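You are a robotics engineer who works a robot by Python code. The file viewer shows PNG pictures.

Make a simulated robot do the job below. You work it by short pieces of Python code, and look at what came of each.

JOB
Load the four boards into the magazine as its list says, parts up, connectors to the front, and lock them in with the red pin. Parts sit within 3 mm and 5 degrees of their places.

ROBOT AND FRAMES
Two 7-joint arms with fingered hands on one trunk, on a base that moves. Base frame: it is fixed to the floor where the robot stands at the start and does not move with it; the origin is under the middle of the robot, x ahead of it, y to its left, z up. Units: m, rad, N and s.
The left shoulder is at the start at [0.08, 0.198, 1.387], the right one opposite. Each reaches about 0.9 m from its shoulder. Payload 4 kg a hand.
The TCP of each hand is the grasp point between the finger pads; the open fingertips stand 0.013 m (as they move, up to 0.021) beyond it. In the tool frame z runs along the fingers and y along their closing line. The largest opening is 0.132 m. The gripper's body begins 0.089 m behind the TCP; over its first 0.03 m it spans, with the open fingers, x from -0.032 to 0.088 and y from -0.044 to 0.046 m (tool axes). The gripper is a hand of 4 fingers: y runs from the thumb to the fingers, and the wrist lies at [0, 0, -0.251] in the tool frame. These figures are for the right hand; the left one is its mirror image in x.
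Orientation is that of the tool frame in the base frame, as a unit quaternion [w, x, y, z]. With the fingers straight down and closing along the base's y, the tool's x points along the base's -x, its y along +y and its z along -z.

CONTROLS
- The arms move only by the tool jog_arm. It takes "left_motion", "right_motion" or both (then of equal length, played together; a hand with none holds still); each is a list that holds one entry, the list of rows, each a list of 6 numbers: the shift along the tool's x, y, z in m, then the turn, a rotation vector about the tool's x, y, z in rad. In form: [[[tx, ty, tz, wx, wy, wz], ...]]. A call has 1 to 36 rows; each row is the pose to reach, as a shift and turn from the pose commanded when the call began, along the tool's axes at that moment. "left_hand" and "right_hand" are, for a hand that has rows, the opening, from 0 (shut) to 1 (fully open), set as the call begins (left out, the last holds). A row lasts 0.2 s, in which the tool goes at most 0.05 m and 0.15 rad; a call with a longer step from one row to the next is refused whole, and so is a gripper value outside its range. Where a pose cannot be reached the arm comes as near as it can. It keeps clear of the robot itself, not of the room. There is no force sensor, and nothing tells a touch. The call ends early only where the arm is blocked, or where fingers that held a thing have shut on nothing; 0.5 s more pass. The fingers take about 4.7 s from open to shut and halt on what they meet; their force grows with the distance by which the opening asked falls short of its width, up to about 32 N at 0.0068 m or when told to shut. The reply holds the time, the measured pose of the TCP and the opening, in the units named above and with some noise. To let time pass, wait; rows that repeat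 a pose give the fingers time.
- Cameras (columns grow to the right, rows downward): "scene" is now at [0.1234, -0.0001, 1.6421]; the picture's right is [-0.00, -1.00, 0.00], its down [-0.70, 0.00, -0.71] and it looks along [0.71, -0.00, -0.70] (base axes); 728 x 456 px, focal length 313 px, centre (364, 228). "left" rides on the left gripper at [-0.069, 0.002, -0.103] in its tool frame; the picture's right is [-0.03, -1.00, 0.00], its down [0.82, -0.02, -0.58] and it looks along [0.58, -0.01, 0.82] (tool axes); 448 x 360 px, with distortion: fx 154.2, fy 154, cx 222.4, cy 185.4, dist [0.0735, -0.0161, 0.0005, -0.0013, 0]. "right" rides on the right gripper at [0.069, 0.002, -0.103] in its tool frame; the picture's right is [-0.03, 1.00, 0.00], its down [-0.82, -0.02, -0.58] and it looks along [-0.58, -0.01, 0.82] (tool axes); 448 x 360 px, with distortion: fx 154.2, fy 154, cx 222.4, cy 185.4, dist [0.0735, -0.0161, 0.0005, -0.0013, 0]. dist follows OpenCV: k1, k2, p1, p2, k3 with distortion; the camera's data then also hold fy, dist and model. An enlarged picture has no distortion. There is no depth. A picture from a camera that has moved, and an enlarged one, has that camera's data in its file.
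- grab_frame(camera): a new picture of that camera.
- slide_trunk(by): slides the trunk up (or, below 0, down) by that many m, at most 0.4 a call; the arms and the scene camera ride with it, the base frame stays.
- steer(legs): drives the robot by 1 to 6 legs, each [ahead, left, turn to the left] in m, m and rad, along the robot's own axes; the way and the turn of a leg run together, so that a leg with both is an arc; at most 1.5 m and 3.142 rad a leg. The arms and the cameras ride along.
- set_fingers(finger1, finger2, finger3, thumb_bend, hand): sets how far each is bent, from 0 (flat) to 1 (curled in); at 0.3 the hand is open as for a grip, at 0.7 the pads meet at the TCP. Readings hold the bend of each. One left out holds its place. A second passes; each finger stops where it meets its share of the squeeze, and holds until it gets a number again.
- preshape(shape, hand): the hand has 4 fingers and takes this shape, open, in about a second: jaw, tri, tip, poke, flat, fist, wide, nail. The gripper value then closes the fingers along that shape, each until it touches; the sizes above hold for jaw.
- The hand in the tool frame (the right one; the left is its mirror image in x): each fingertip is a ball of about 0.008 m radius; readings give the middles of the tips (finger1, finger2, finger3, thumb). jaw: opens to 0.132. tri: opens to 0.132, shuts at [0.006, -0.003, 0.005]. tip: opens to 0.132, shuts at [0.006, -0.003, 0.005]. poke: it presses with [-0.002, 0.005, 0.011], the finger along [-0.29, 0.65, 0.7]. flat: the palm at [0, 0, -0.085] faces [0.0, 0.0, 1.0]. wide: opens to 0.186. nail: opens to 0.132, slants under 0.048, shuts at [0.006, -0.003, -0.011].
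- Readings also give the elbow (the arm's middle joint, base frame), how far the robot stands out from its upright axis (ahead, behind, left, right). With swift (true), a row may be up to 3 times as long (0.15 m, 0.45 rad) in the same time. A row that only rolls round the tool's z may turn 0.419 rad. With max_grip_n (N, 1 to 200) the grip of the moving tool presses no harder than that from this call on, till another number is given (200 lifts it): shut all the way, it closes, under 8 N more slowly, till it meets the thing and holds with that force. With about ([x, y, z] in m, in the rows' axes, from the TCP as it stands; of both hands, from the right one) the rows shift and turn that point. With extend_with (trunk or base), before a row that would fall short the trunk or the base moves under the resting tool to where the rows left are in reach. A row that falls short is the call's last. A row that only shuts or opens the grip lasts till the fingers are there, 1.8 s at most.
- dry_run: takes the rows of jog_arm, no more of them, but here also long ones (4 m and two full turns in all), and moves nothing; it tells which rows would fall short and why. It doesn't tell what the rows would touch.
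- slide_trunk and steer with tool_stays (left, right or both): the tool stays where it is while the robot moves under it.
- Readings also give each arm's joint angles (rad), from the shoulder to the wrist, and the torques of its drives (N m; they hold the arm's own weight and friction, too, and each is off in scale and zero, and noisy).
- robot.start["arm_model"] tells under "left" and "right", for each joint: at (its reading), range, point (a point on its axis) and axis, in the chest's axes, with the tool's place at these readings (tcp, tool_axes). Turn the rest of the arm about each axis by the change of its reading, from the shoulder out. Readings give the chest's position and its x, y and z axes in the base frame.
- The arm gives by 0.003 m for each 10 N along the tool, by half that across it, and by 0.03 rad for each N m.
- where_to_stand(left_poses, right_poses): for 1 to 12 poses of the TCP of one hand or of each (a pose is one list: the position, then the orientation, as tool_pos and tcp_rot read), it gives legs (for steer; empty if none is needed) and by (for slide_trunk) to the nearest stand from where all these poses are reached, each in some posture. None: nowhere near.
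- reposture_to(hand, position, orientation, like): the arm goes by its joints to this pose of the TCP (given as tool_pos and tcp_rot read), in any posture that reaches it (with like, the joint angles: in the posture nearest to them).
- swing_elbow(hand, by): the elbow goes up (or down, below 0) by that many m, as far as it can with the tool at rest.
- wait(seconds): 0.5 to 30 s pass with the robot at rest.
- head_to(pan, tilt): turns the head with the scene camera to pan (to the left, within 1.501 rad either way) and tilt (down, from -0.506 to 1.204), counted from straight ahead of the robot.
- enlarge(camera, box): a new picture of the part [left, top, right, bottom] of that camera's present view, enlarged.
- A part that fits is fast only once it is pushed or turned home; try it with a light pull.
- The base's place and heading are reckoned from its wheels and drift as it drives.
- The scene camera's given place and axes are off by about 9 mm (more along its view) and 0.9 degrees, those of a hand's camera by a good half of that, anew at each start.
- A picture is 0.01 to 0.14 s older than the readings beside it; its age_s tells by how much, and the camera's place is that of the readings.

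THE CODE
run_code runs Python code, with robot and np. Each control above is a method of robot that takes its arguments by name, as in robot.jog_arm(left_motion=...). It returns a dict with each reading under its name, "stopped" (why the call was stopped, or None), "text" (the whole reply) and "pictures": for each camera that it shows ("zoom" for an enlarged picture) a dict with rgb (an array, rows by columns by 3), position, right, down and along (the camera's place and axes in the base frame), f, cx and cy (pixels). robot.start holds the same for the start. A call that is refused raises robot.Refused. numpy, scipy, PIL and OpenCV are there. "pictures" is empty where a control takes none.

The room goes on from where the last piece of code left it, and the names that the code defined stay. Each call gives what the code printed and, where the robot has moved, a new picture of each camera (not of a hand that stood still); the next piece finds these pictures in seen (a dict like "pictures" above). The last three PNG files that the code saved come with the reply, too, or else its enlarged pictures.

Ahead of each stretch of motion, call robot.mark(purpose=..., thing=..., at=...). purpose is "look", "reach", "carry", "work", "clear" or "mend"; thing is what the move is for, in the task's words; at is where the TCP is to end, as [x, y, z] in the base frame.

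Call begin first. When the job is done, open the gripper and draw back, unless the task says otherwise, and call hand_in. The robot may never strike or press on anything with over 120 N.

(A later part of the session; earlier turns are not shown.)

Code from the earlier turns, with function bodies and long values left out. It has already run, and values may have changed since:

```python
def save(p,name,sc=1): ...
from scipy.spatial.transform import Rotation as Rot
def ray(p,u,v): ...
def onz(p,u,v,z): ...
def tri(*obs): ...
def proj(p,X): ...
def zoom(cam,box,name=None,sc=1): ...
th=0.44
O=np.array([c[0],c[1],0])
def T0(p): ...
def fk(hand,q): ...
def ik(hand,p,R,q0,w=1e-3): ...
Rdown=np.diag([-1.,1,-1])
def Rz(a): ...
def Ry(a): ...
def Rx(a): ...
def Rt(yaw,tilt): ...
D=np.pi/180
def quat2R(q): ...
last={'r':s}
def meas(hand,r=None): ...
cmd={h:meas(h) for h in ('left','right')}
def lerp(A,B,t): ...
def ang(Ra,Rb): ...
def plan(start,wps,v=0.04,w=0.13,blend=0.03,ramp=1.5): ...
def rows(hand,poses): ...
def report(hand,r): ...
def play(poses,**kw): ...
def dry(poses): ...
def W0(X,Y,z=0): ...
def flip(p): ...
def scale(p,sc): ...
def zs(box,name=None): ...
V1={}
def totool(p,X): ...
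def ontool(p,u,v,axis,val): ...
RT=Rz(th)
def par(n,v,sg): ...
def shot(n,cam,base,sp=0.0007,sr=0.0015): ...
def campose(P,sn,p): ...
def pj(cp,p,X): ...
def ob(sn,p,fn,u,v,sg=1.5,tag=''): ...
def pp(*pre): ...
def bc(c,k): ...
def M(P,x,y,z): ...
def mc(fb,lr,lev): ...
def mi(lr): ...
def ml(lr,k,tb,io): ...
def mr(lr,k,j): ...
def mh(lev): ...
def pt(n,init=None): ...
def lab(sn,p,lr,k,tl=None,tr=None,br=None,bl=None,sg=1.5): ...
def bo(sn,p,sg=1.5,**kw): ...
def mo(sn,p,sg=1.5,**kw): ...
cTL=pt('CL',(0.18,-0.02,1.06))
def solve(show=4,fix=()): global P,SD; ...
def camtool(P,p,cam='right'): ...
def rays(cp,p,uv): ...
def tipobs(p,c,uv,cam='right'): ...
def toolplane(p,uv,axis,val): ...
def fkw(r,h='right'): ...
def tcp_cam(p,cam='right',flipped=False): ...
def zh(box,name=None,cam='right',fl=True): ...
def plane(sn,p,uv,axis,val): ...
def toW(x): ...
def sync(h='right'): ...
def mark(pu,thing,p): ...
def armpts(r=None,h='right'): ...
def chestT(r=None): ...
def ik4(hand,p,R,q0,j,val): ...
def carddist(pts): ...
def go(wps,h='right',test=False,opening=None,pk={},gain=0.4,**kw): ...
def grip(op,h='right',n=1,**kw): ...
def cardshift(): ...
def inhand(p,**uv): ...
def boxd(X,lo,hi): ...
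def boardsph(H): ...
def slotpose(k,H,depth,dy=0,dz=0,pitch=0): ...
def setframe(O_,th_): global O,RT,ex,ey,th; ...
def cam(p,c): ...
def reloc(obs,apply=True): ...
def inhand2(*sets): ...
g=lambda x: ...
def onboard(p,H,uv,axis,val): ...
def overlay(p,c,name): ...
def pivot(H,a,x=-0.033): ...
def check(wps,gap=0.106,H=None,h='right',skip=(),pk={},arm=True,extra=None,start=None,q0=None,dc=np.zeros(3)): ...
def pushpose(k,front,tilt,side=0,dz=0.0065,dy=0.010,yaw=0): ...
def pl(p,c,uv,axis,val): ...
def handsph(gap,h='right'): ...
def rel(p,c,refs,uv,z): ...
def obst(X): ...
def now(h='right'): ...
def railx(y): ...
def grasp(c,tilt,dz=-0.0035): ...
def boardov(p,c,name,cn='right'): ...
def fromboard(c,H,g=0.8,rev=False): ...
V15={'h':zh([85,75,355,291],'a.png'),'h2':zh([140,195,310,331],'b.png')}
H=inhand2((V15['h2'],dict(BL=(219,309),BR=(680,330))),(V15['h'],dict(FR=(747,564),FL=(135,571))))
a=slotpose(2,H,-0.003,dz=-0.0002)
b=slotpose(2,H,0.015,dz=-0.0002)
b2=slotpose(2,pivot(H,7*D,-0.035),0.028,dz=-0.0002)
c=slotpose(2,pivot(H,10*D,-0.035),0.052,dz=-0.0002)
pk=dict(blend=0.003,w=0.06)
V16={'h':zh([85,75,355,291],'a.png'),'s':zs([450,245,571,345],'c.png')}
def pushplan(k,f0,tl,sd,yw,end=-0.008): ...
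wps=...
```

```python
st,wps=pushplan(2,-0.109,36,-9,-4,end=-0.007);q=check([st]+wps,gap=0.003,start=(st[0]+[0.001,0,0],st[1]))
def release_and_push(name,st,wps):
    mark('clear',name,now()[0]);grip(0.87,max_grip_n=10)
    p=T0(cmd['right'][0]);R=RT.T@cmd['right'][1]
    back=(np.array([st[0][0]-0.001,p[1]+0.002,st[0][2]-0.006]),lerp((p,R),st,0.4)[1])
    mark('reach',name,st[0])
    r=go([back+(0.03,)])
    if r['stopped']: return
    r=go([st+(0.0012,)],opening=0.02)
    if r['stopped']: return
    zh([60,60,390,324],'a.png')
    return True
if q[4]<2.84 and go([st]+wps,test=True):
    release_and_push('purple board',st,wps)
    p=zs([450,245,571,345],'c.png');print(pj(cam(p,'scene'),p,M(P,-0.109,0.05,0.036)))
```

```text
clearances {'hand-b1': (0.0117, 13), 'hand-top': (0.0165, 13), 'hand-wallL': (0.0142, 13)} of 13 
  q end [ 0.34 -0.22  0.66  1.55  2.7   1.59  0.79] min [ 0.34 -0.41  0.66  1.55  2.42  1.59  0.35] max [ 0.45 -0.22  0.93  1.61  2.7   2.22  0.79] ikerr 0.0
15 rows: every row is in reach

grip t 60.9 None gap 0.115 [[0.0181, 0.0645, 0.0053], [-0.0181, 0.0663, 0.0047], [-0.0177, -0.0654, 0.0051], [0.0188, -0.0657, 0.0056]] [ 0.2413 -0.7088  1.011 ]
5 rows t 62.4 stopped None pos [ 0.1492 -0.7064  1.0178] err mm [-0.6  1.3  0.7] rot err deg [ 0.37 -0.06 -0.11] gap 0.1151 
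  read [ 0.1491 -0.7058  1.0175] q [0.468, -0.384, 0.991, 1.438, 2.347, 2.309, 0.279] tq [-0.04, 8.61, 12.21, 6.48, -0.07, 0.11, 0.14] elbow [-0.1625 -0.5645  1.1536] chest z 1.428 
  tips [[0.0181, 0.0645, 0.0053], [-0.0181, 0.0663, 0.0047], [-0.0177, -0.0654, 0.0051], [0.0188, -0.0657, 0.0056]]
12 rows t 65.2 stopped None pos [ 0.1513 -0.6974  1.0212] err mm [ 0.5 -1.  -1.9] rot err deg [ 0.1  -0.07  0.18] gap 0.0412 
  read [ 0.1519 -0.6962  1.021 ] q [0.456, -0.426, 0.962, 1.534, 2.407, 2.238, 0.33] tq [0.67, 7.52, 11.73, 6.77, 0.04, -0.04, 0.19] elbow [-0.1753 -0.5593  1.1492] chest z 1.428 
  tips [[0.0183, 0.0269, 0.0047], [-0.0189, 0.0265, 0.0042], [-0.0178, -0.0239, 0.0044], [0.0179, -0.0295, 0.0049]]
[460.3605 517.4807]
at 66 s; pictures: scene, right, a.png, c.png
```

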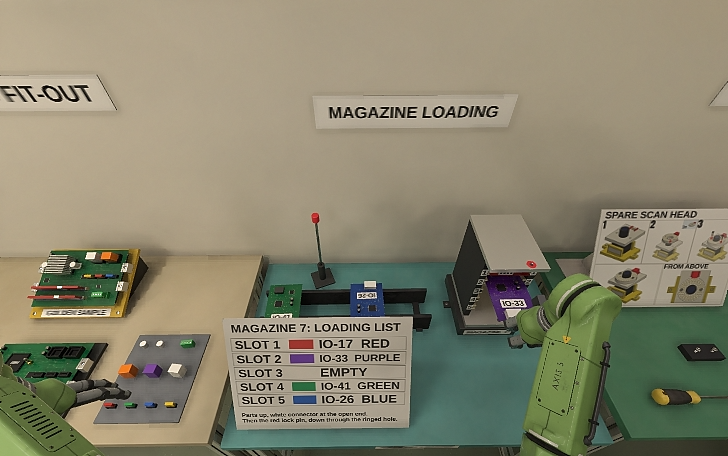

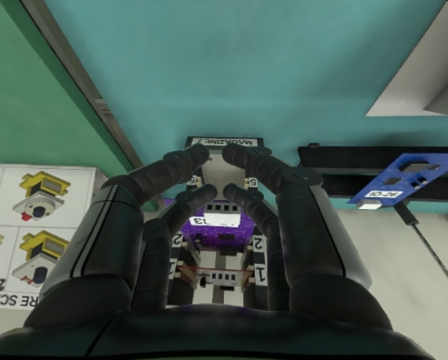

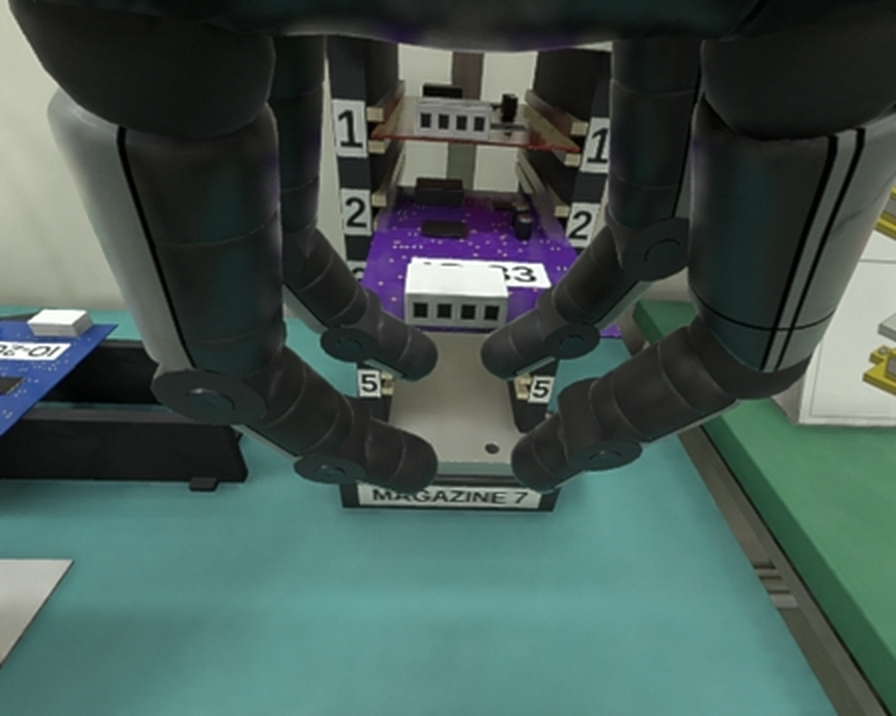

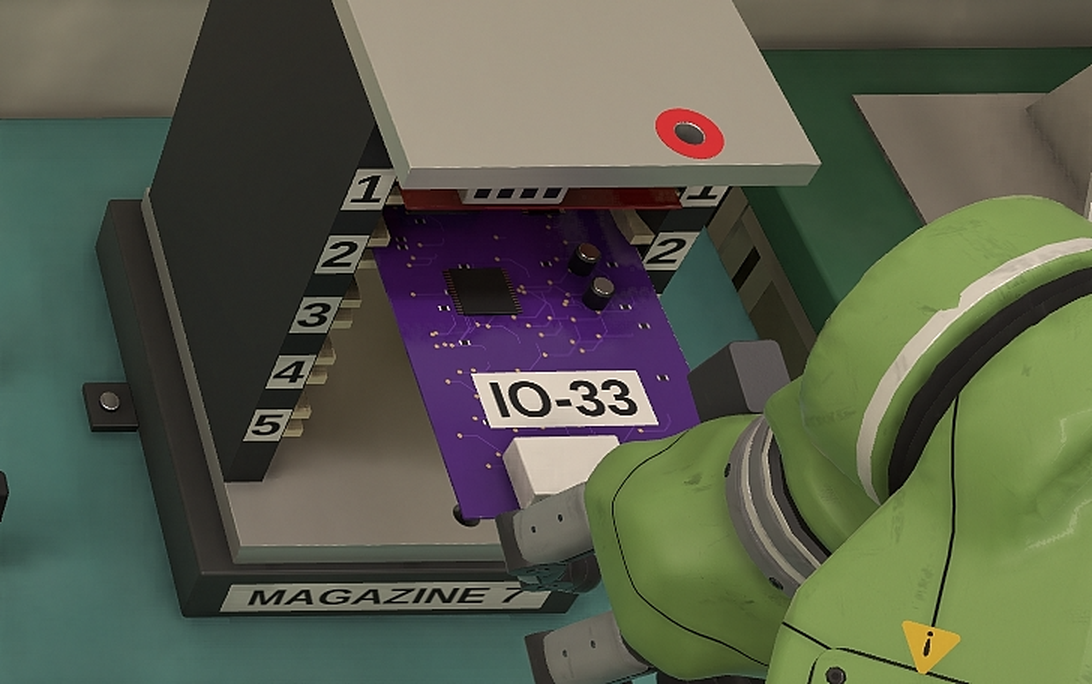

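```python
mark('work','purple board',wps[-1][0])
go(wps,gain=0.2)
V17={'h':zh([100,110,350,310],'a.png'),'s':zs([470,265,560,321],'b.png')}
p=V17['s'];print(pj(cam(p,'scene'),p,np.array([M(P,-0.0085,0.05,0.040),M(P,-0.0085,0.05,0.080),ml('L',2,'b','i')(P),ml('L',1,'b','i')(P)])))
```

```text
14 rows t 69.5 stopped None pos [ 0.2654 -0.6955  1.0196] err mm [-3.9  0.6 -0.9] rot err deg [ 0.16 -0.29 -0.27] gap 0.0032 
  read [ 0.2658 -0.6946  1.0189] q [0.339, -0.232, 0.66, 1.564, 2.707, 1.59, 0.792] tq [-1.3, 11.15, 12.98, 7.84, 0.58, -1.34, 0.21] elbow [-0.1599 -0.5573  1.1248] chest z 1.428 
  tips [[0.0177, 0.0088, 0.0053], [-0.0177, 0.0069, 0.0042], [-0.0177, -0.0089, 0.0049], [0.0187, -0.0094, 0.0052]]
[[190.2233 231.9465]
 [242.2761 116.6093]
 [143.6334 235.139 ]
 [193.201  121.7905]]
at 70 s; pictures: scene, right, a.png, b.png
```

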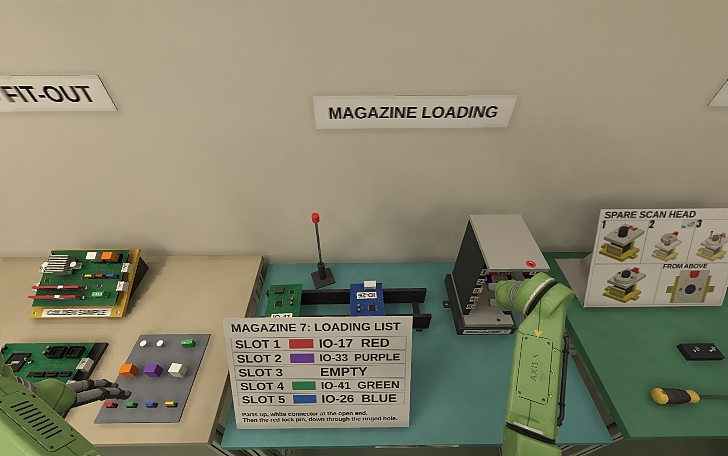

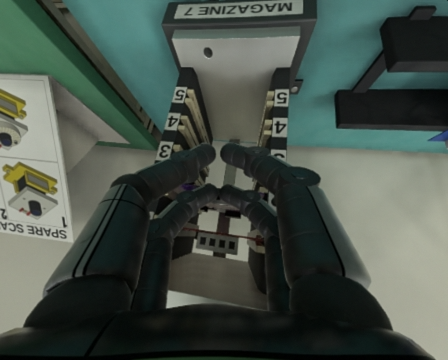

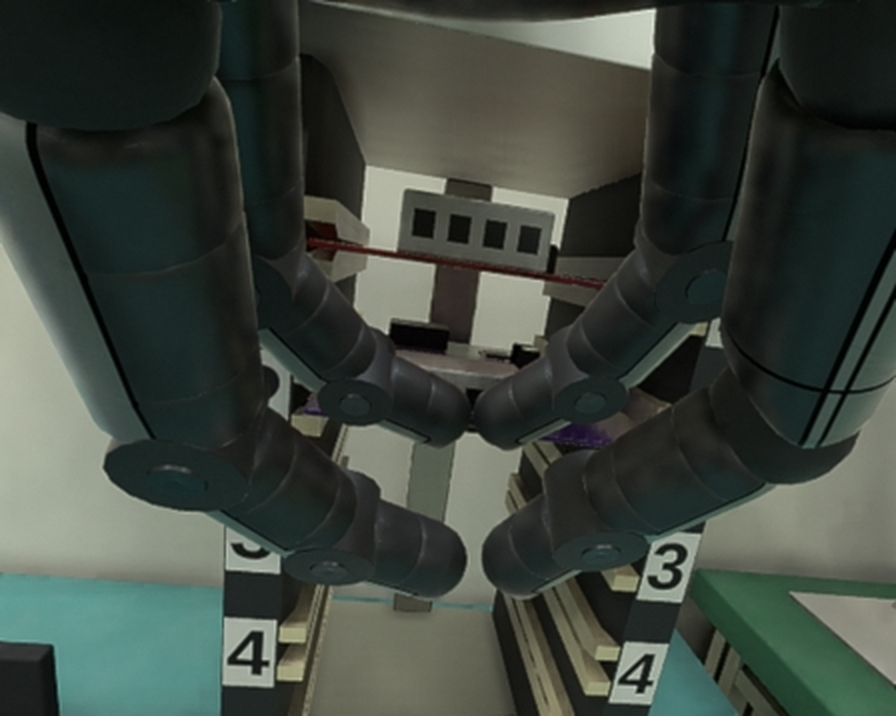

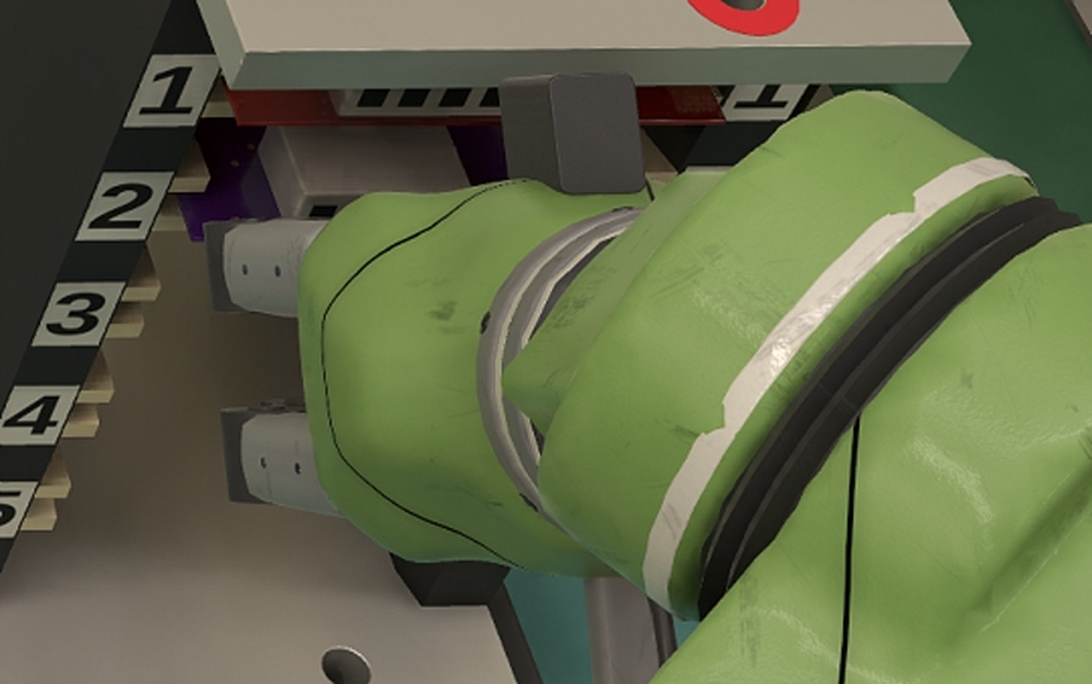

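```python
LOADED=[1,2]
_chestT=chestT;OV={}
def chestT(r=None): return OV['c'] if 'c' in OV else _chestT(r)
Hn=(np.array([-0.0353,0.0022,-0.0105]),Rdown@Rot.from_rotvec(np.array([3,0.5,0])*D).as_matrix())
gg,Rgg=grasp('g',2,-0.0045)
gb=np.array([railx(-0.352)+0.0897,P['Bby']+0.054*P['Bbh'],P['Bz']-0.0045]);Rgb=Rt(P['Bbh']+np.pi,0)
print(gg,gb)
qs=np.array([0.1,-0.3,1.4,1.1,2.0,2.6,0.4])
for bx,by,hd in((-0.29,-0.24,20),(-0.30,-0.26,20),(-0.30,-0.27,22),(-0.29,-0.25,15)):
    OV['c']=(np.array([bx,by,1.428]),Rz(hd*D));print('====',bx,by,hd)
    q=check([((0.32,-0.15,1.05),Rgg),((0.315,gg[1],0.95),Rgg),(gg,Rgg)],start=(np.array([0.25,-0.41,1.13]),Rt(hd*D,15*D)),q0=qs,skip=('rack',))
    q=check([((0.30,-0.11,0.96),Rgg),((0.285,-0.45,0.96),Rgg),((0.26,-0.543,0.96),Rgg),((0.15,-0.56,0.95),Rgg),((0.145,-0.67,0.93),Rgg),slotpose(4,Hn,-0.016)],start=(gg,Rgg),q0=q,skip=('rack',),H=Hn,gap=0.09)
    q=check([((0.33,-0.40,1.05),Rt(np.pi/2,0)),((gb[0],gb[1],0.95),Rgb),(gb,Rgb)],start=(np.array([0.25,-0.54,1.0]),Rt(0,5*D)),q0=qs,skip=('rack',))
OV.clear()
```

```text
[ 0.2918 -0.1033  0.865 ] [ 0.3823 -0.3511  0.865 ]
==== -0.29 -0.24 20
clearances {'arm-card': (0.0192, 14)} of 14 
  q end [-0.25  0.52  0.23  0.72  2.59  1.73  1.6 ] min [-0.25 -0.5   0.23  0.72  2.08  1.73  0.15] max [0.41 0.52 1.47 1.25 2.59 2.62 1.6 ] ikerr 0.0
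clearances {'arm-card': (0.027, 1), 'hand-card': (0.0077, 12), 'board-wallL': (0.0164, 21), 'board-wallR': (0.0163, 21)} of 21 
  q end [ 1.1  -0.08  0.83  0.99  2.39  2.11  0.09] min [-0.25 -0.47  0.27  0.75  2.31  1.79  0.03] max [1.11 0.49 1.01 1.3  2.57 2.29 1.57] ikerr 0.0
clearances {} of 28 
  q end [ 0.26  0.53  0.52  0.26  2.68  1.56 -1.96] min [ 0.26 -0.27  0.52  0.26  2.27  1.56 -2.03] max [0.7  0.53 1.28 1.07 2.68 2.37 0.33] ikerr 0.0
==== -0.3 -0.26 20
clearances {'arm-card': (0.0277, 14)} of 14 
  q end [-0.27  0.67  0.12  0.61  2.63  1.64  1.66] min [-0.27 -0.45  0.12  0.61  2.09  1.64  0.21] max [0.35 0.67 1.44 1.22 2.63 2.61 1.66] ikerr 0.0
clearances {'hand-card': (0.0077, 12), 'board-wallL': (0.0164, 21), 'board-wallR': (0.0163, 21)} of 21 
  q end [ 1.05 -0.1   0.83  1.02  2.37  2.12  0.13] min [-0.27 -0.46  0.17  0.65  2.31  1.7   0.08] max [1.05 0.63 0.99 1.31 2.6  2.3  1.63] ikerr 0.0
clearances {} of 28 
  q end [ 0.22  0.65  0.38  0.25  2.7   1.52 -1.91] min [ 0.22 -0.25  0.38  0.25  2.28  1.52 -1.99] max [0.64 0.65 1.24 1.07 2.7  2.36 0.39] ikerr 0.0
==== -0.3 -0.27 22
clearances {'arm-card': (0.027, 14)} of 14 
  q end [-0.25  0.65  0.13  0.62  2.63  1.65  1.67] min [-0.25 -0.47  0.13  0.62  2.09  1.65  0.19] max [0.38 0.65 1.45 1.24 2.63 2.61 1.67] ikerr 0.0
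clearances {'hand-card': (0.0077, 12), 'board-wallL': (0.0164, 21), 'board-wallR': (0.0163, 21)} of 21 
  q end [ 1.09 -0.13  0.85  1.05  2.37  2.13  0.12] min [-0.25 -0.49  0.18  0.66  2.31  1.71  0.08] max [1.09 0.62 0.99 1.34 2.6  2.31 1.64] ikerr 0.0
clearances {} of 28 
  q end [ 0.25  0.6   0.44  0.25  2.69  1.54 -1.91] min [ 0.25 -0.28  0.44  0.25  2.27  1.54 -1.98] max [0.67 0.6  1.26 1.09 2.69 2.37 0.39] ikerr 0.0
==== -0.29 -0.25 15
clearances {'arm-card': (0.0298, 14)} of 14 
  q end [-0.36  0.71  0.09  0.58  2.64  1.61  1.67] min [-0.36 -0.42  0.09  0.58  2.08  1.61  0.3 ] max [0.24 0.71 1.41 1.23 2.64 2.61 1.67] ikerr 0.0
clearances {'hand-card': (0.0077, 12), 'board-wallL': (0.0164, 21), 'board-wallR': (0.0163, 21)} of 21 
  q end [ 0.96 -0.09  0.82  1.02  2.37  2.12  0.14] min [-0.35 -0.45  0.14  0.62  2.31  1.68  0.09] max [0.96 0.67 0.98 1.31 2.61 2.3  1.64] ikerr 0.0
clearances {} of 28 
  q end [ 0.14  0.7   0.32  0.24  2.71  1.5  -1.9 ] min [ 0.14 -0.24  0.32  0.24  2.28  1.5  -1.98] max [0.55 0.7  1.22 1.06 2.71 2.35 0.4 ] ikerr 0.0
at 70 s; pictures: none, as the robot has not moved
```

```python
p0=T0(cmd['right'][0]);R0=RT.T@cmd['right'][1]
wps=[(p0+[-0.045,0.003,0.008],R0,0.025,0.02),((0.175,-0.66,1.125),Rt(-8*D,18*D),0.03)]
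check(wps,gap=0.03)
if go(wps,test=True):
    mark('clear','purple board',wps[-1][0])
    r=go(wps,opening=0.85)
    if not r['stopped']:
        V18={'s':zs([450,245,571,345],'c.png')}
        def drive(X,Y,hd):
            x,y,h=last['r']['robot x, y, heading'];turn=th+hd-h;dw=W0(X,Y)[:2]-[x,y]
            leg=Rz(-(h+turn/2))[:2,:2]@dw/np.sinc(turn/2/np.pi)
            r=robot.steer(legs=[[float(leg[0]),float(leg[1]),float(turn)]]);last['r']=r
            cmd['right']=toW(now());cmd['left']=meas('left')
            print('leg',leg,turn,r['stopped'],r['t'],T0(np.r_[r['robot x, y, heading'][:2],0]),(r['robot x, y, heading'][2]-th)/D,now()[0])
        mark('reach','green board',gg)
        drive(-0.295,-0.255,18*D)
```

```text
clearances {'hand-top': (0.0194, 1), 'hand-wallL': (0.0151, 1), 'hand-b1': (0.0141, 1), 'hand-b2': (-0.0007, 1)} of 7 
  q end [ 0.34 -0.44  1.32  1.39  2.18  2.56  0.38] min [ 0.34 -0.44  0.67  1.39  2.18  1.6   0.38] max [ 0.37 -0.25  1.32  1.69  2.7   2.56  0.78] ikerr 0.0
7 rows: every row is in reach

7 rows t 71.4 stopped None pos [ 0.176  -0.6613  1.125 ] err mm [ 1.  -1.3  0. ] rot err deg [-0.19 -0.14  0.27] gap 0.1116 
  read [ 0.1766 -0.661   1.1246] q [0.351, -0.412, 1.262, 1.44, 2.142, 2.608, 0.326] tq [0.8, 7.93, 12.44, 5.54, -0.07, 0.1, 0.16] elbow [-0.1384 -0.5628  1.1903] chest z 1.4268 
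  tips [[0.0182, 0.0634, 0.0062], [-0.0178, 0.0637, 0.0053], [-0.0182, -0.063, 0.0061], [0.0195, -0.0643, 0.0056]]
leg [0.0184 0.0816] 0.3101212296986883 None 73.4 [-0.2964 -0.2571  0.    ] 17.993054049913514 [ 0.2563 -0.4159  1.1254]
at 73 s; pictures: scene, right, left, c.png
```

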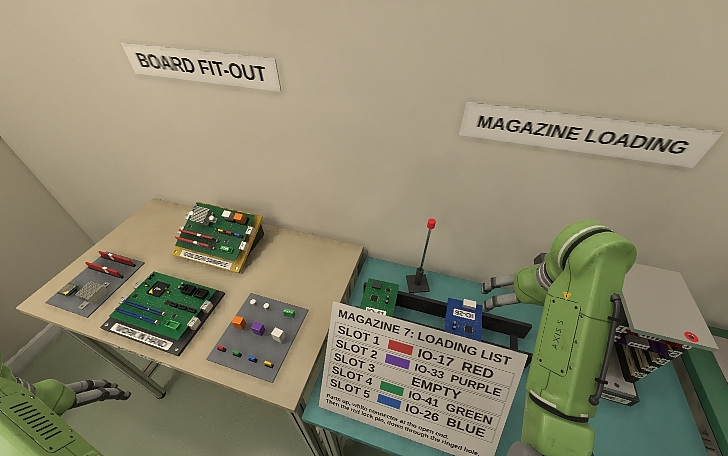

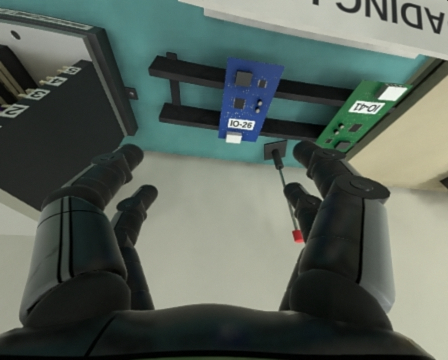

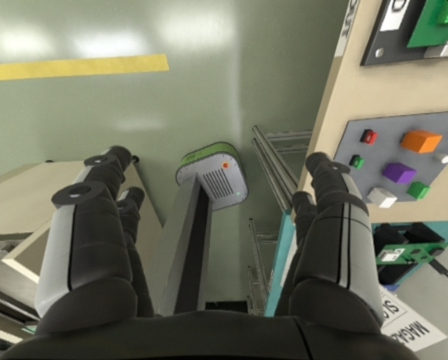

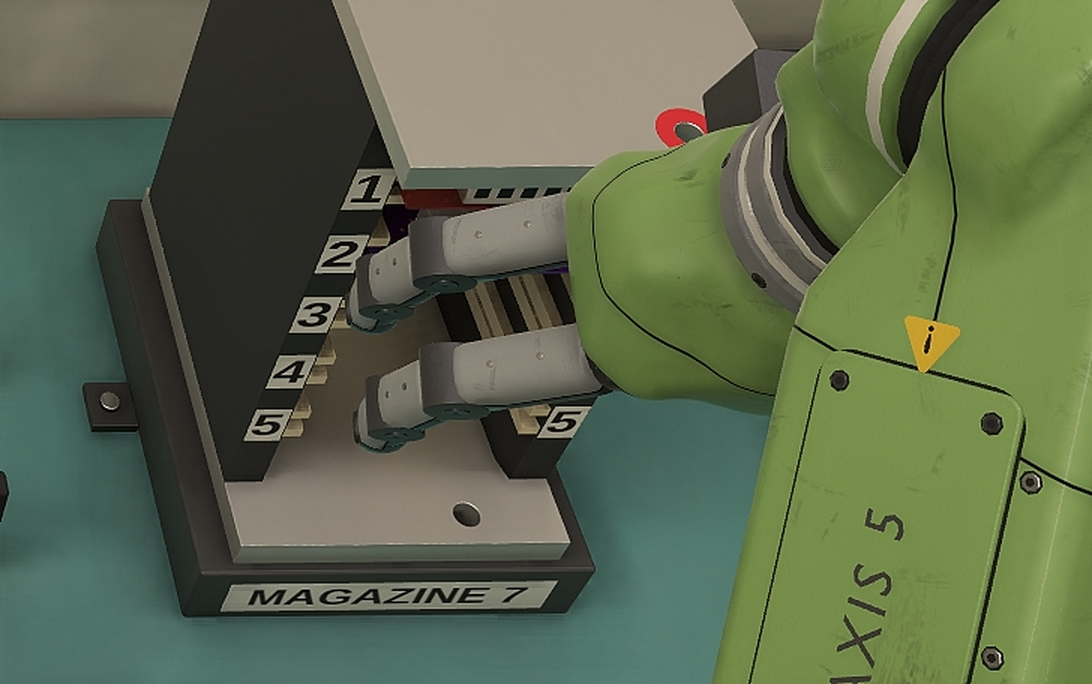

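```python
V19={'a':zs([320,210,540,348],'a.png'),'b':zs([578,300,728,410],'b.png'),'h':zh([190,45,420,250],'c.png')}
V19['pin']=zs([370,212,491,296]);V19['hpin']=zh([230,135,350,250])
```

```text
at 73 s; pictures: a.png, b.png, c.png
```

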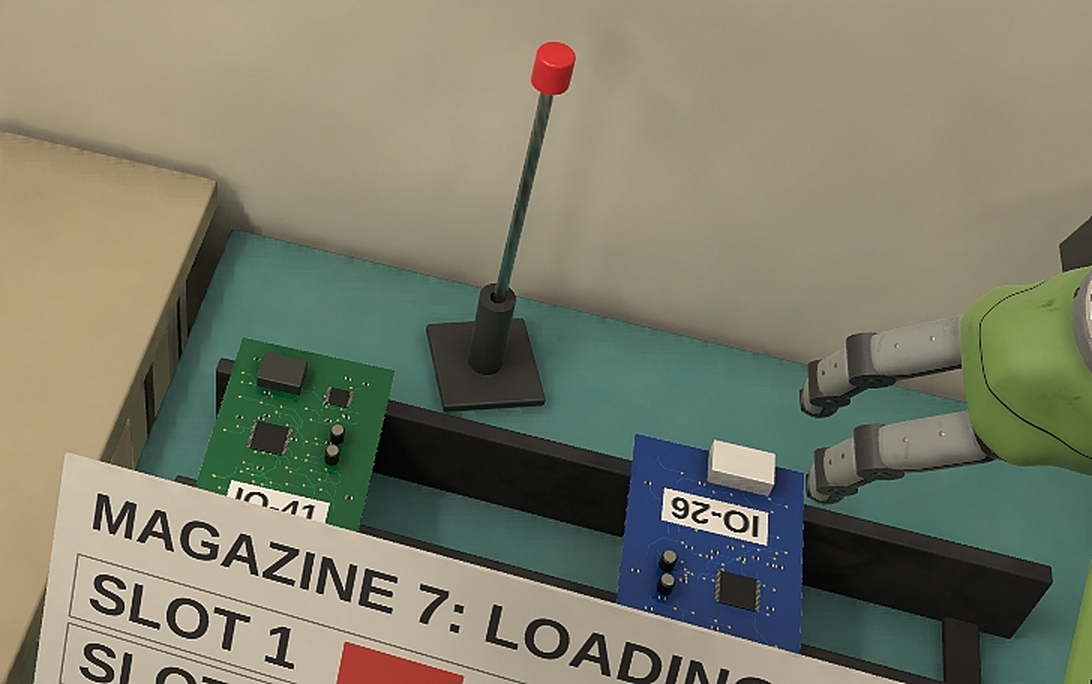

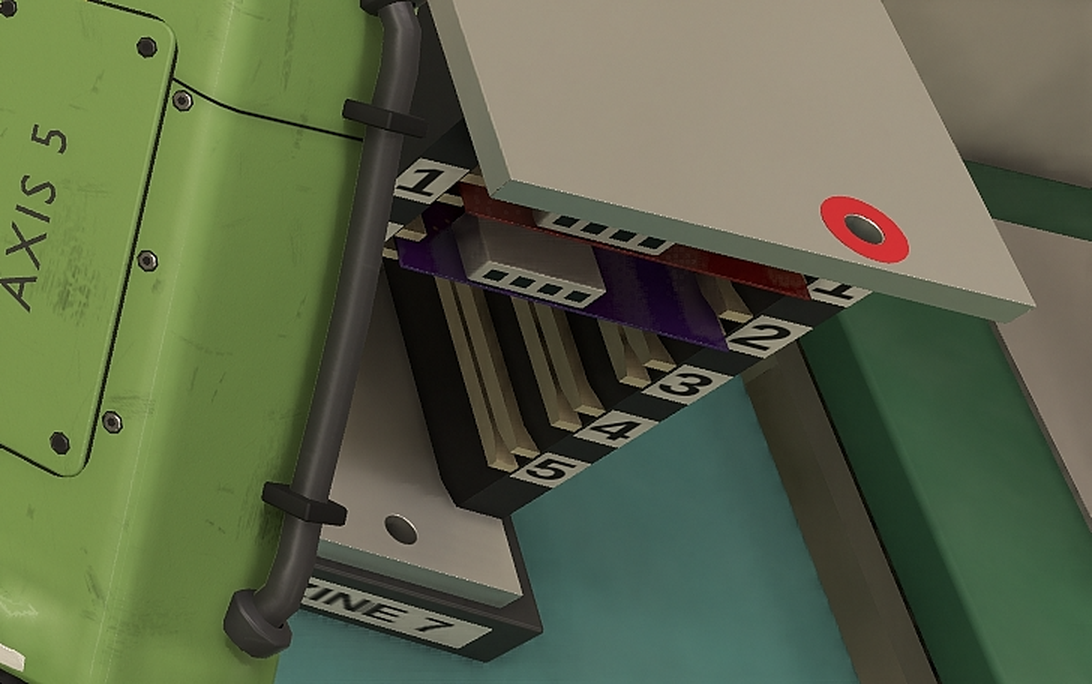

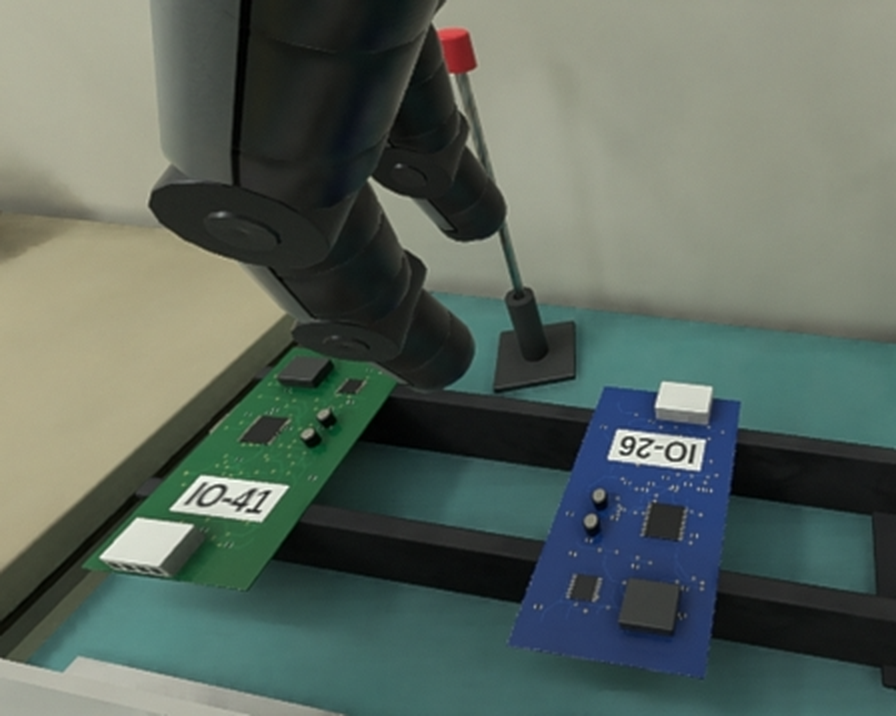

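```python
save(V19['pin'],'d.png');save(V19['hpin'],'e.png');save(V1['pin'],'f.png')
```

```text
at 73 s; pictures: d.png, e.png, f.png
```

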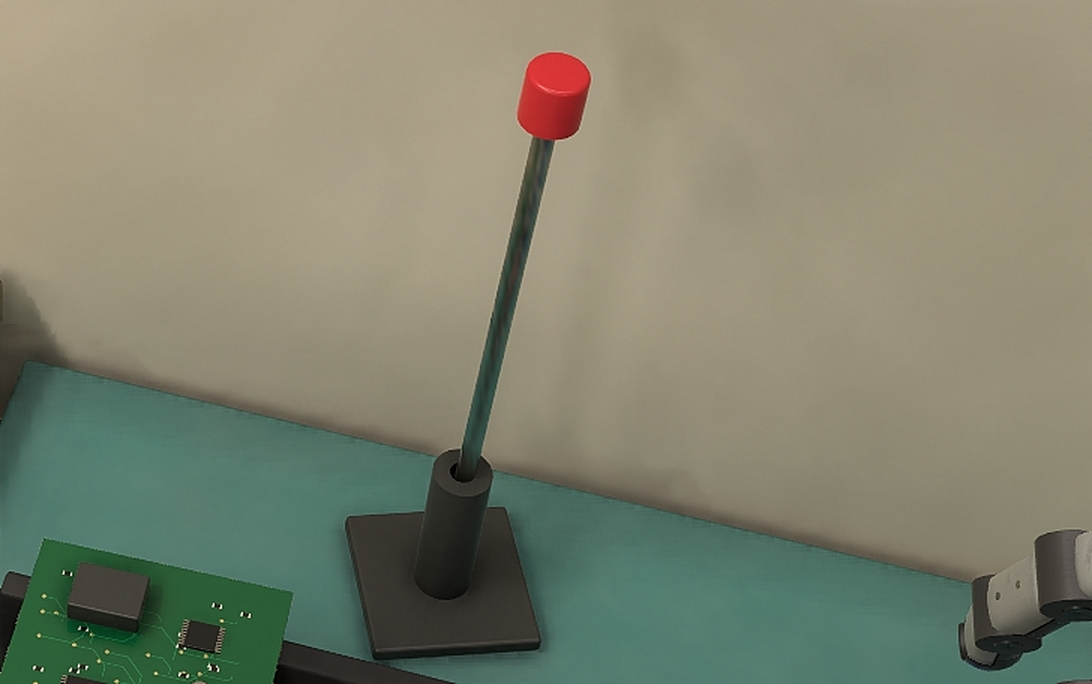

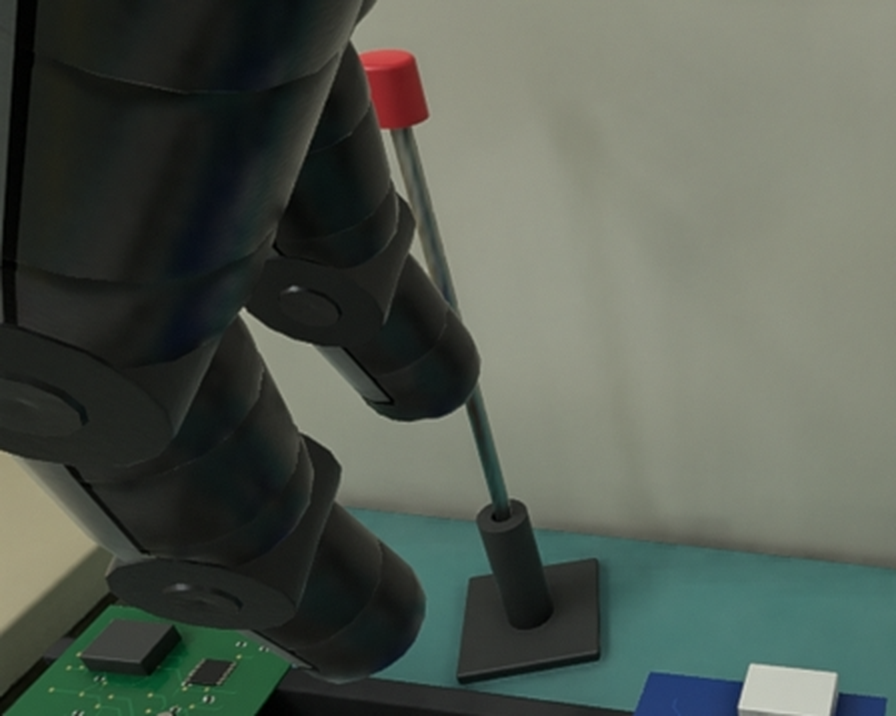

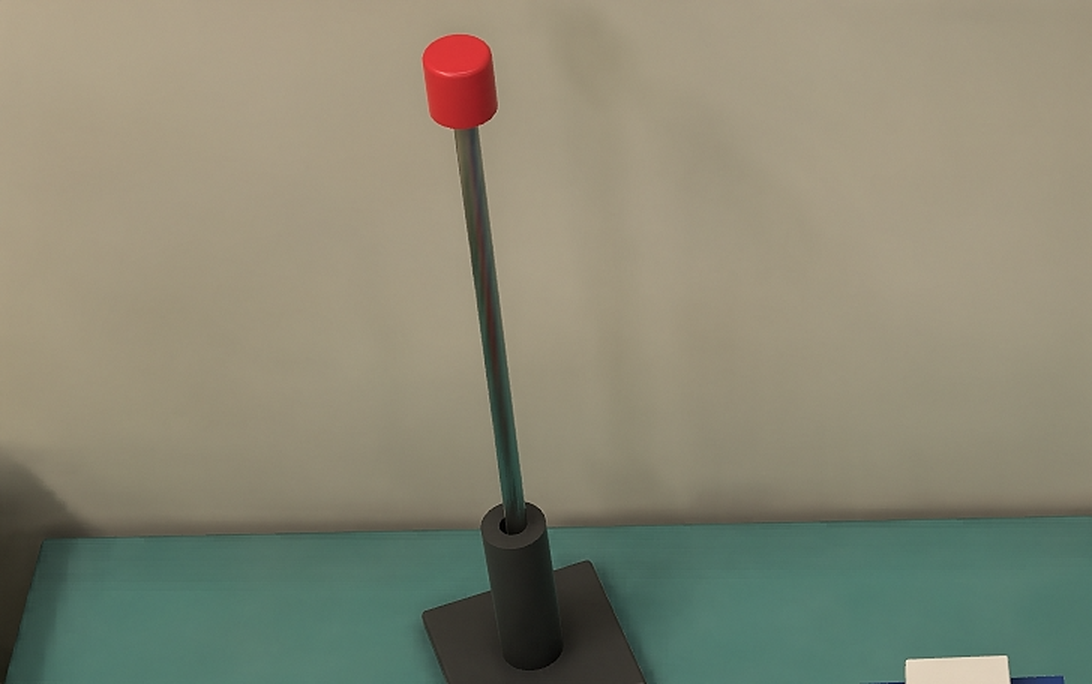

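```python
FRAME3=(O.copy(),th)
a,b,c=V19['a'],V19['b'],V19['h']
so=[(a,'scene',bc('g','BL')(P),242,338),(a,'scene',bc('g','BR')(P),394,371),(a,'scene',bc('b','BL')(P),636,434),(a,'scene',bc('b','BR')(P),803,474),(a,'scene',cTL(P),65,456),
 (b,'scene',mc(*'FLT')(P),511,181),(b,'scene',mc(*'FRT')(P),1036,305),(b,'scene',mh('T')(P),865,229.5),(b,'scene',mh('B')(P),401,528.5),(b,'scene',mc(*'FRB')(P),523,594)]
ho=[(c,'right',bc('b','BL')(P),604,387),(c,'right',bc('b','BR')(P),741,401),(c,'right',bc('b','FR')(P),704,676),(c,'right',bc('b','FL')(P),508,644),(c,'right',bc('g','FR')(P),246,589),(c,'right',bc('g','FL')(P),83,568)]
reloc(so,False);reloc(ho,False);reloc(so+ho)
FRAME4=(O.copy(),th)
rel(b,'scene',[(mc(*'FLT')(P),(511,181)),(ml('R',2,'b','i')(P),(728,347)),(ml('R',2,'t','o')(P),(812,327))],[(400,263),(726,350)],0.0395)
rel(b,'scene',[(mc(*'FLT')(P),(511,181)),(ml('R',2,'b','i')(P),(728,347)),(ml('R',2,'t','o')(P),(812,327))],[(467,211),(811,299)],0.0795)
cmd['right']=toW(now())
wps=[((0.315,-0.16,1.06),Rgg,None,0.06),((0.313,gg[1],0.955),Rgg,0.03,0.02),((0.297,gg[1],0.905),Rgg,0.02)]
check(wps+[(gg,Rgg)],gap=0.112,skip=('rack',))
if go(wps+[(gg,Rgg)],test=True):
    mark('reach','green board',gg)
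    go(wps);print(carddist(armpts()))
    V20={'h':zh([115,65,335,242])};boardov(V20['h'],'g','a.png')
```

```text
reloc mm [-1.51 -1.67 -0.32] deg 0.03 res [-0.2  0.7 -0.2  0.5 -0.7  0.2  0.7 -0.5  0.3 -0.1 -0.4 -1.9  0.5  1.1 -1.5 -0.8  0.9  0.3  0.9  1.1]
reloc mm [ 0.17 -0.41 -1.09] deg -0.011 res [ 0.3 -1.2 -0.4 -0.   0.4  0.4 -0.6 -0.   1.5  0.8 -1.2 -0.8]
reloc mm [-1.05 -1.54 -0.27] deg -0.082 res [ 0.5 -0.9  0.4 -0.9 -0.4 -0.9  0.9 -1.5  0.6 -2.8 -1.2 -2.7  0.1  1.1 -2.  -1.   0.5  0.2  0.5  1.2  1.4 -0.6  1.1  0.8  2.1  3.1  0.1  2.1  1.2
  2.1 -1.9  0.1]
offset [3.8 1.9] [array([-3.2,  1.1]), array([8.4, 0.9]), array([-5.2, -2.1])]
[[ -7.9874  52.3597  39.5   ]
 [ -9.7145 -47.0889  39.5   ]]
offset [3.8 1.9] [array([-3.2,  1.1]), array([8.4, 0.9]), array([-5.2, -2.1])]
[[ -8.5627  51.9847  79.5   ]
 [ -9.765  -47.9954  79.5   ]]
clearances {'arm-card': (0.0253, 16)} of 16 
  q end [-0.3   0.67  0.08  0.67  2.62  1.66  1.65] min [-0.3  -0.38  0.08  0.67  2.02  1.66  0.36] max [0.31 0.67 1.25 1.41 2.62 2.64 1.65] ikerr 0.0
16 rows: every row is in reach

15 rows t 77.4 stopped None pos [ 0.2968 -0.1042  0.905 ] err mm [-0.2 -0.8 -0. ] rot err deg [-0.14 -0.16 -0.05] gap 0.1116 
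  read [ 0.2967 -0.1036  0.9047] q [-0.298, 0.585, 0.199, 0.778, 2.531, 1.857, 1.559] tq [0.58, 16.6, 12.78, 6.65, -0.09, 0.2, 0.16] elbow [ 0.0351 -0.2802  1.1965] chest z 1.4281 
  tips [[0.0182, 0.0634, 0.0062], [-0.0178, 0.0637, 0.0053], [-0.0182, -0.063, 0.0061], [0.0195, -0.0643, 0.0056]]
[0.112 0.093 0.113]
[[305.8  59. ]
 [601.6  55.9]
 [739.5 587.7]
 [200.1 602.5]]
at 77 s; pictures: scene, right, a.png
```

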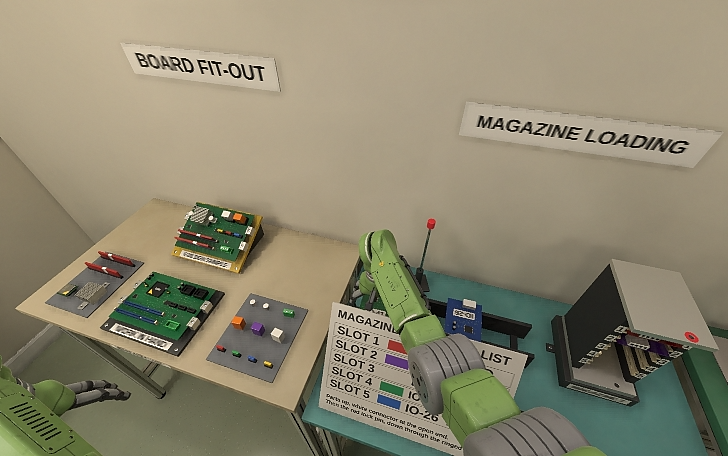

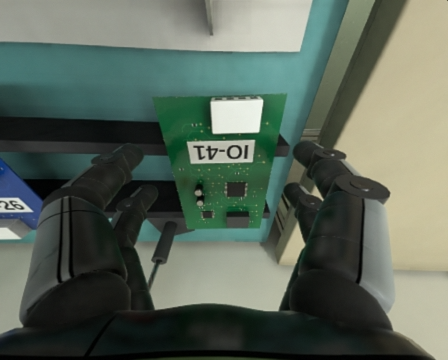

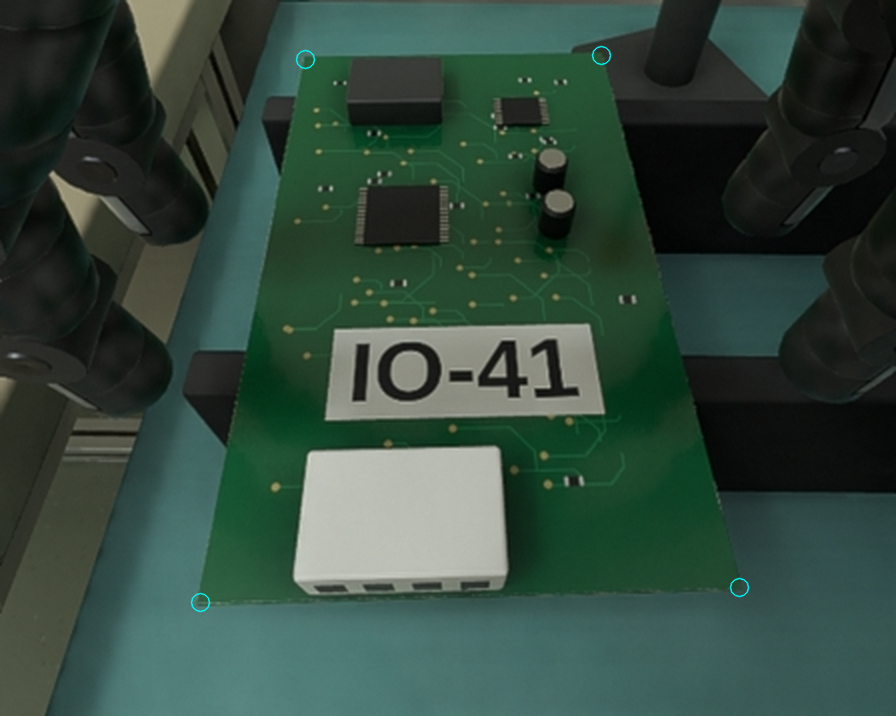

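```python
V20['mag']=zs([548,250,728,410]);V20['pin']=zh([120,190,220,300])
H=inhand(V20['h'],BL=(306,57),BR=(601,53),FR=(739,587),FL=(198,603))
fromboard('g',H)
go([((gg[0],gg[1],0.886),Rgg,0.013),(gg,Rgg,0.010)],pk=dict(blend=0.005));print(carddist(armpts()))
if not last['r']['stopped'] and np.abs(now()[0]-gg).max()<0.0035:
    grip(0,max_grip_n=7)
V20['h3']=zh([85,75,355,291],'b.png')
```

```text
in hand [-0.0286  0.0018  0.0362] [-0.15  2.03  0.05] res [-1.1  0.3  0.5  0.1  0.1  0.4  0.2 -0.6] 
 world [ 0.3267 -0.1017  0.87  ] [-0.29 -0.17  2.29]
tcp from board [ 0.2969 -0.105   0.9047] cmd [ 0.2969 -0.1037  0.905 ] [0.29 0.13 0.  ]
6 rows t 78.9 stopped None pos [ 0.2929 -0.1027  0.8657] err mm [1.2 0.6 0.7] rot err deg [ 0.13  0.23 -0.18] gap 0.1116 
  read [ 0.2924 -0.1023  0.8668] q [-0.302, 0.654, 0.089, 0.689, 2.618, 1.681, 1.646] tq [0.39, 16.69, 12.56, 6.56, -0.02, 0.09, 0.21] elbow [ 0.0391 -0.2793  1.1952] chest z 1.4281 
  tips [[0.0182, 0.0634, 0.0062], [-0.0178, 0.0637, 0.0053], [-0.0182, -0.063, 0.0061], [0.0195, -0.0643, 0.0056]]
[0.103 0.07  0.107]
grip t 81.0 None gap 0.0825 [[0.0181, 0.0487, 0.0054], [-0.0184, 0.0462, 0.0048], [-0.0177, -0.05, 0.0057], [0.0186, -0.0525, 0.0054]] [ 0.2931 -0.1028  0.8656]
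at 81 s; pictures: scene, right, b.png
```

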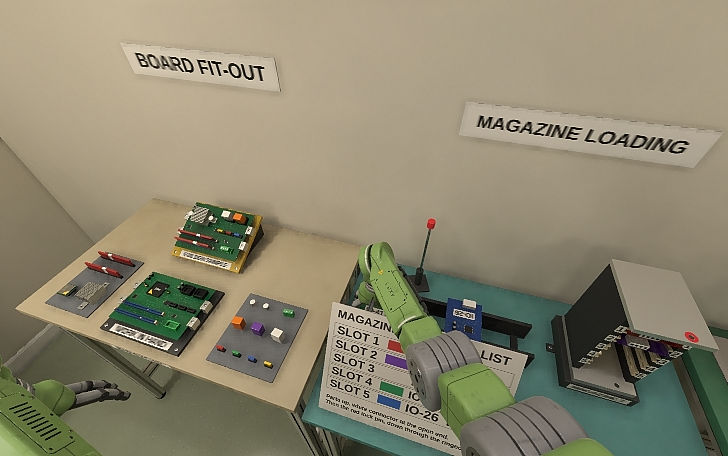

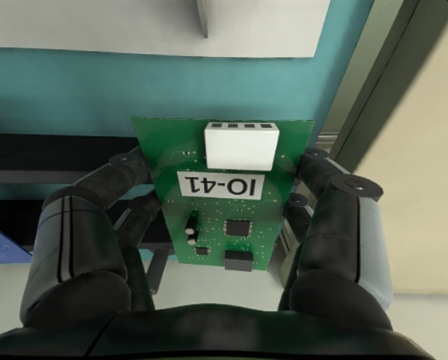

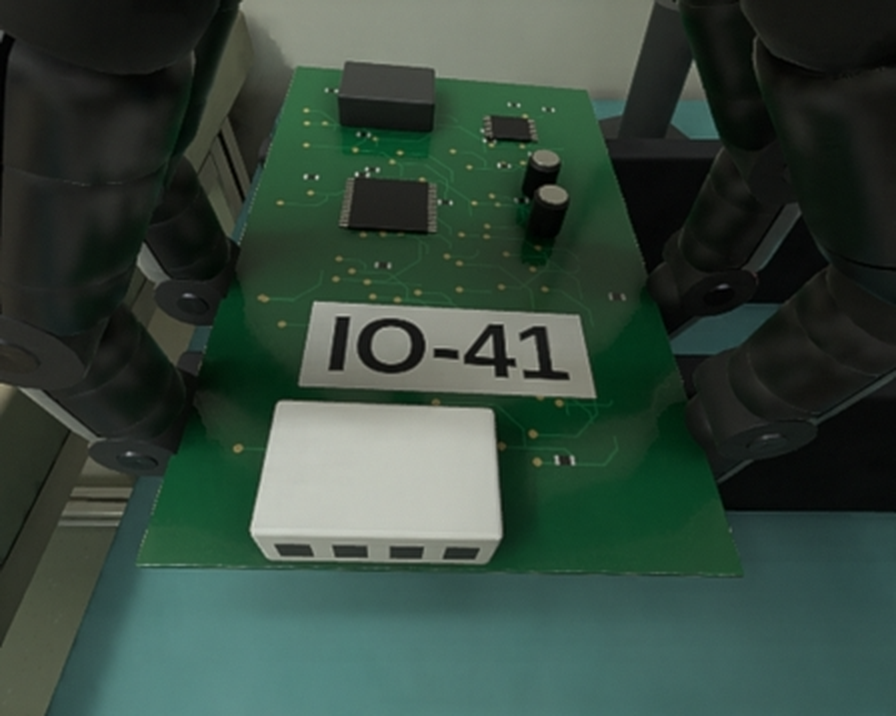

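```python
H=inhand(V20['h3'],BL=(296,67),BR=(586,90),FR=(743,574),FL=(136,565))
pre=slotpose(4,H,-0.016);p0=T0(cmd['right'][0]);print(pre)
Rm=lerp((p0,Rgg),pre,0.4)[1]
wps=[((p0[0],p0[1],0.908),Rgg,0.016,0.015),((0.305,-0.16,0.975),Rgg,0.032,0.03),((0.29,-0.44,1.01),Rm,0.04,0.04),((0.255,-0.548,1.005),Rm,0.034,0.025),((0.15,-0.565,0.985),Rm,0.034,0.03),((0.145,-0.67,0.94),pre[1],0.034,0.03),(pre[0],pre[1],0.02)]
q=check(wps,H=H,gap=0.09)
for pv,dd in((0,0.025),(8,0.045),(10,0.052)): check([slotpose(4,pivot(H,pv*D,-0.035),dd)],start=pre,gap=0.09,q0=q)
go(wps,test=True)
```

```text
in hand [-0.0352  0.0009 -0.0097] [ 4.45  0.53 -1.02] res [-0.  -0.   0.2  0.1 -0.  -0.2 -0.   0.1] 
 world [ 0.3282 -0.1009  0.8756] [ 4.63 -1.15  1.2 ]
(array([ 0.1702, -0.7096,  0.9311]), array([[-0.9998, -0.0177,  0.01  ],
       [-0.0184,  0.9968, -0.0776],
       [-0.0086, -0.0777, -0.9969]]))
clearances {'hand-rack': (-0.0309, 1), 'board-rack': (-0.0115, 1), 'arm-card': (0.0274, 1), 'hand-card': (0.0247, 5), 'board-wallL': (0.0164, 26), 'board-wallR': (0.0163, 26)} of 26 
  q end [ 1.02 -0.11  0.8   1.08  2.36  2.13  0.11] min [-0.3  -0.49  0.1   0.7   2.13  1.7   0.1 ] max [1.02 0.65 1.07 1.37 2.61 2.5  1.64] ikerr 0.0
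clearances {'hand-top': (0.0235, 3), 'hand-b2': (0.0212, 3), 'hand-b1': (0.0254, 3)} of 3 
  q end [0.96 0.04 0.72 0.98 2.38 2.09 0.19] min [ 0.96 -0.08  0.72  0.98  2.36  2.09  0.13] max [1.01 0.04 0.78 1.06 2.38 2.12 0.19] ikerr 0.0
clearances {'hand-b2': (0.0167, 4), 'hand-top': (0.0257, 4), 'hand-b1': (0.0198, 4)} of 4 
  q end [0.98 0.01 0.69 1.06 2.54 1.95 0.27] min [ 0.98 -0.09  0.69  1.06  2.38  1.95  0.13] max [1.01 0.01 0.78 1.08 2.54 2.11 0.27] ikerr 0.0
clearances {'hand-b1': (0.0163, 4), 'hand-b2': (0.0142, 4), 'hand-top': (0.0241, 4)} of 4 
  q end [0.98 0.01 0.68 1.07 2.58 1.91 0.29] min [ 0.98 -0.09  0.68  1.07  2.39  1.91  0.13] max [1.01 0.01 0.78 1.08 2.58 2.1  0.29] ikerr 0.0
26 rows: every row is in reach
at 81 s; pictures: scene
```

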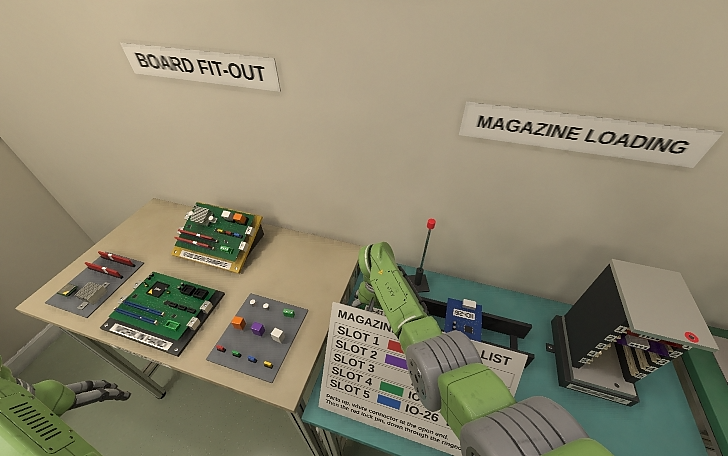

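```python
mark('carry','green board',slotpose(4,H,0.05)[0])
go(wps,max_grip_n=8)
V21={'h':zh([85,75,355,291],'a.png'),'h2':zh([140,195,310,331],'b.png')};overlay(V21['h2'],'right','b.png')
```

```text
26 rows t 87.3 stopped None pos [ 0.1729 -0.7081  0.9309] err mm [ 2.7  1.5 -0.2] rot err deg [0.1  0.3  0.24] gap 0.0809 
  read [ 0.1732 -0.7077  0.9314] q [1.009, -0.075, 0.728, 1.141, 2.332, 2.164, 0.093] tq [0.2, 11.34, 12.61, 7.2, -0.1, 0.05, 0.2] elbow [-0.0664 -0.4938  1.1538] chest z 1.4287 
  tips [[0.018, 0.0469, 0.0047], [-0.0178, 0.0465, 0.0046], [-0.018, -0.0497, 0.0054], [0.0186, -0.0525, 0.0054]]
at 87 s; pictures: scene, right, a.png, b.png
```

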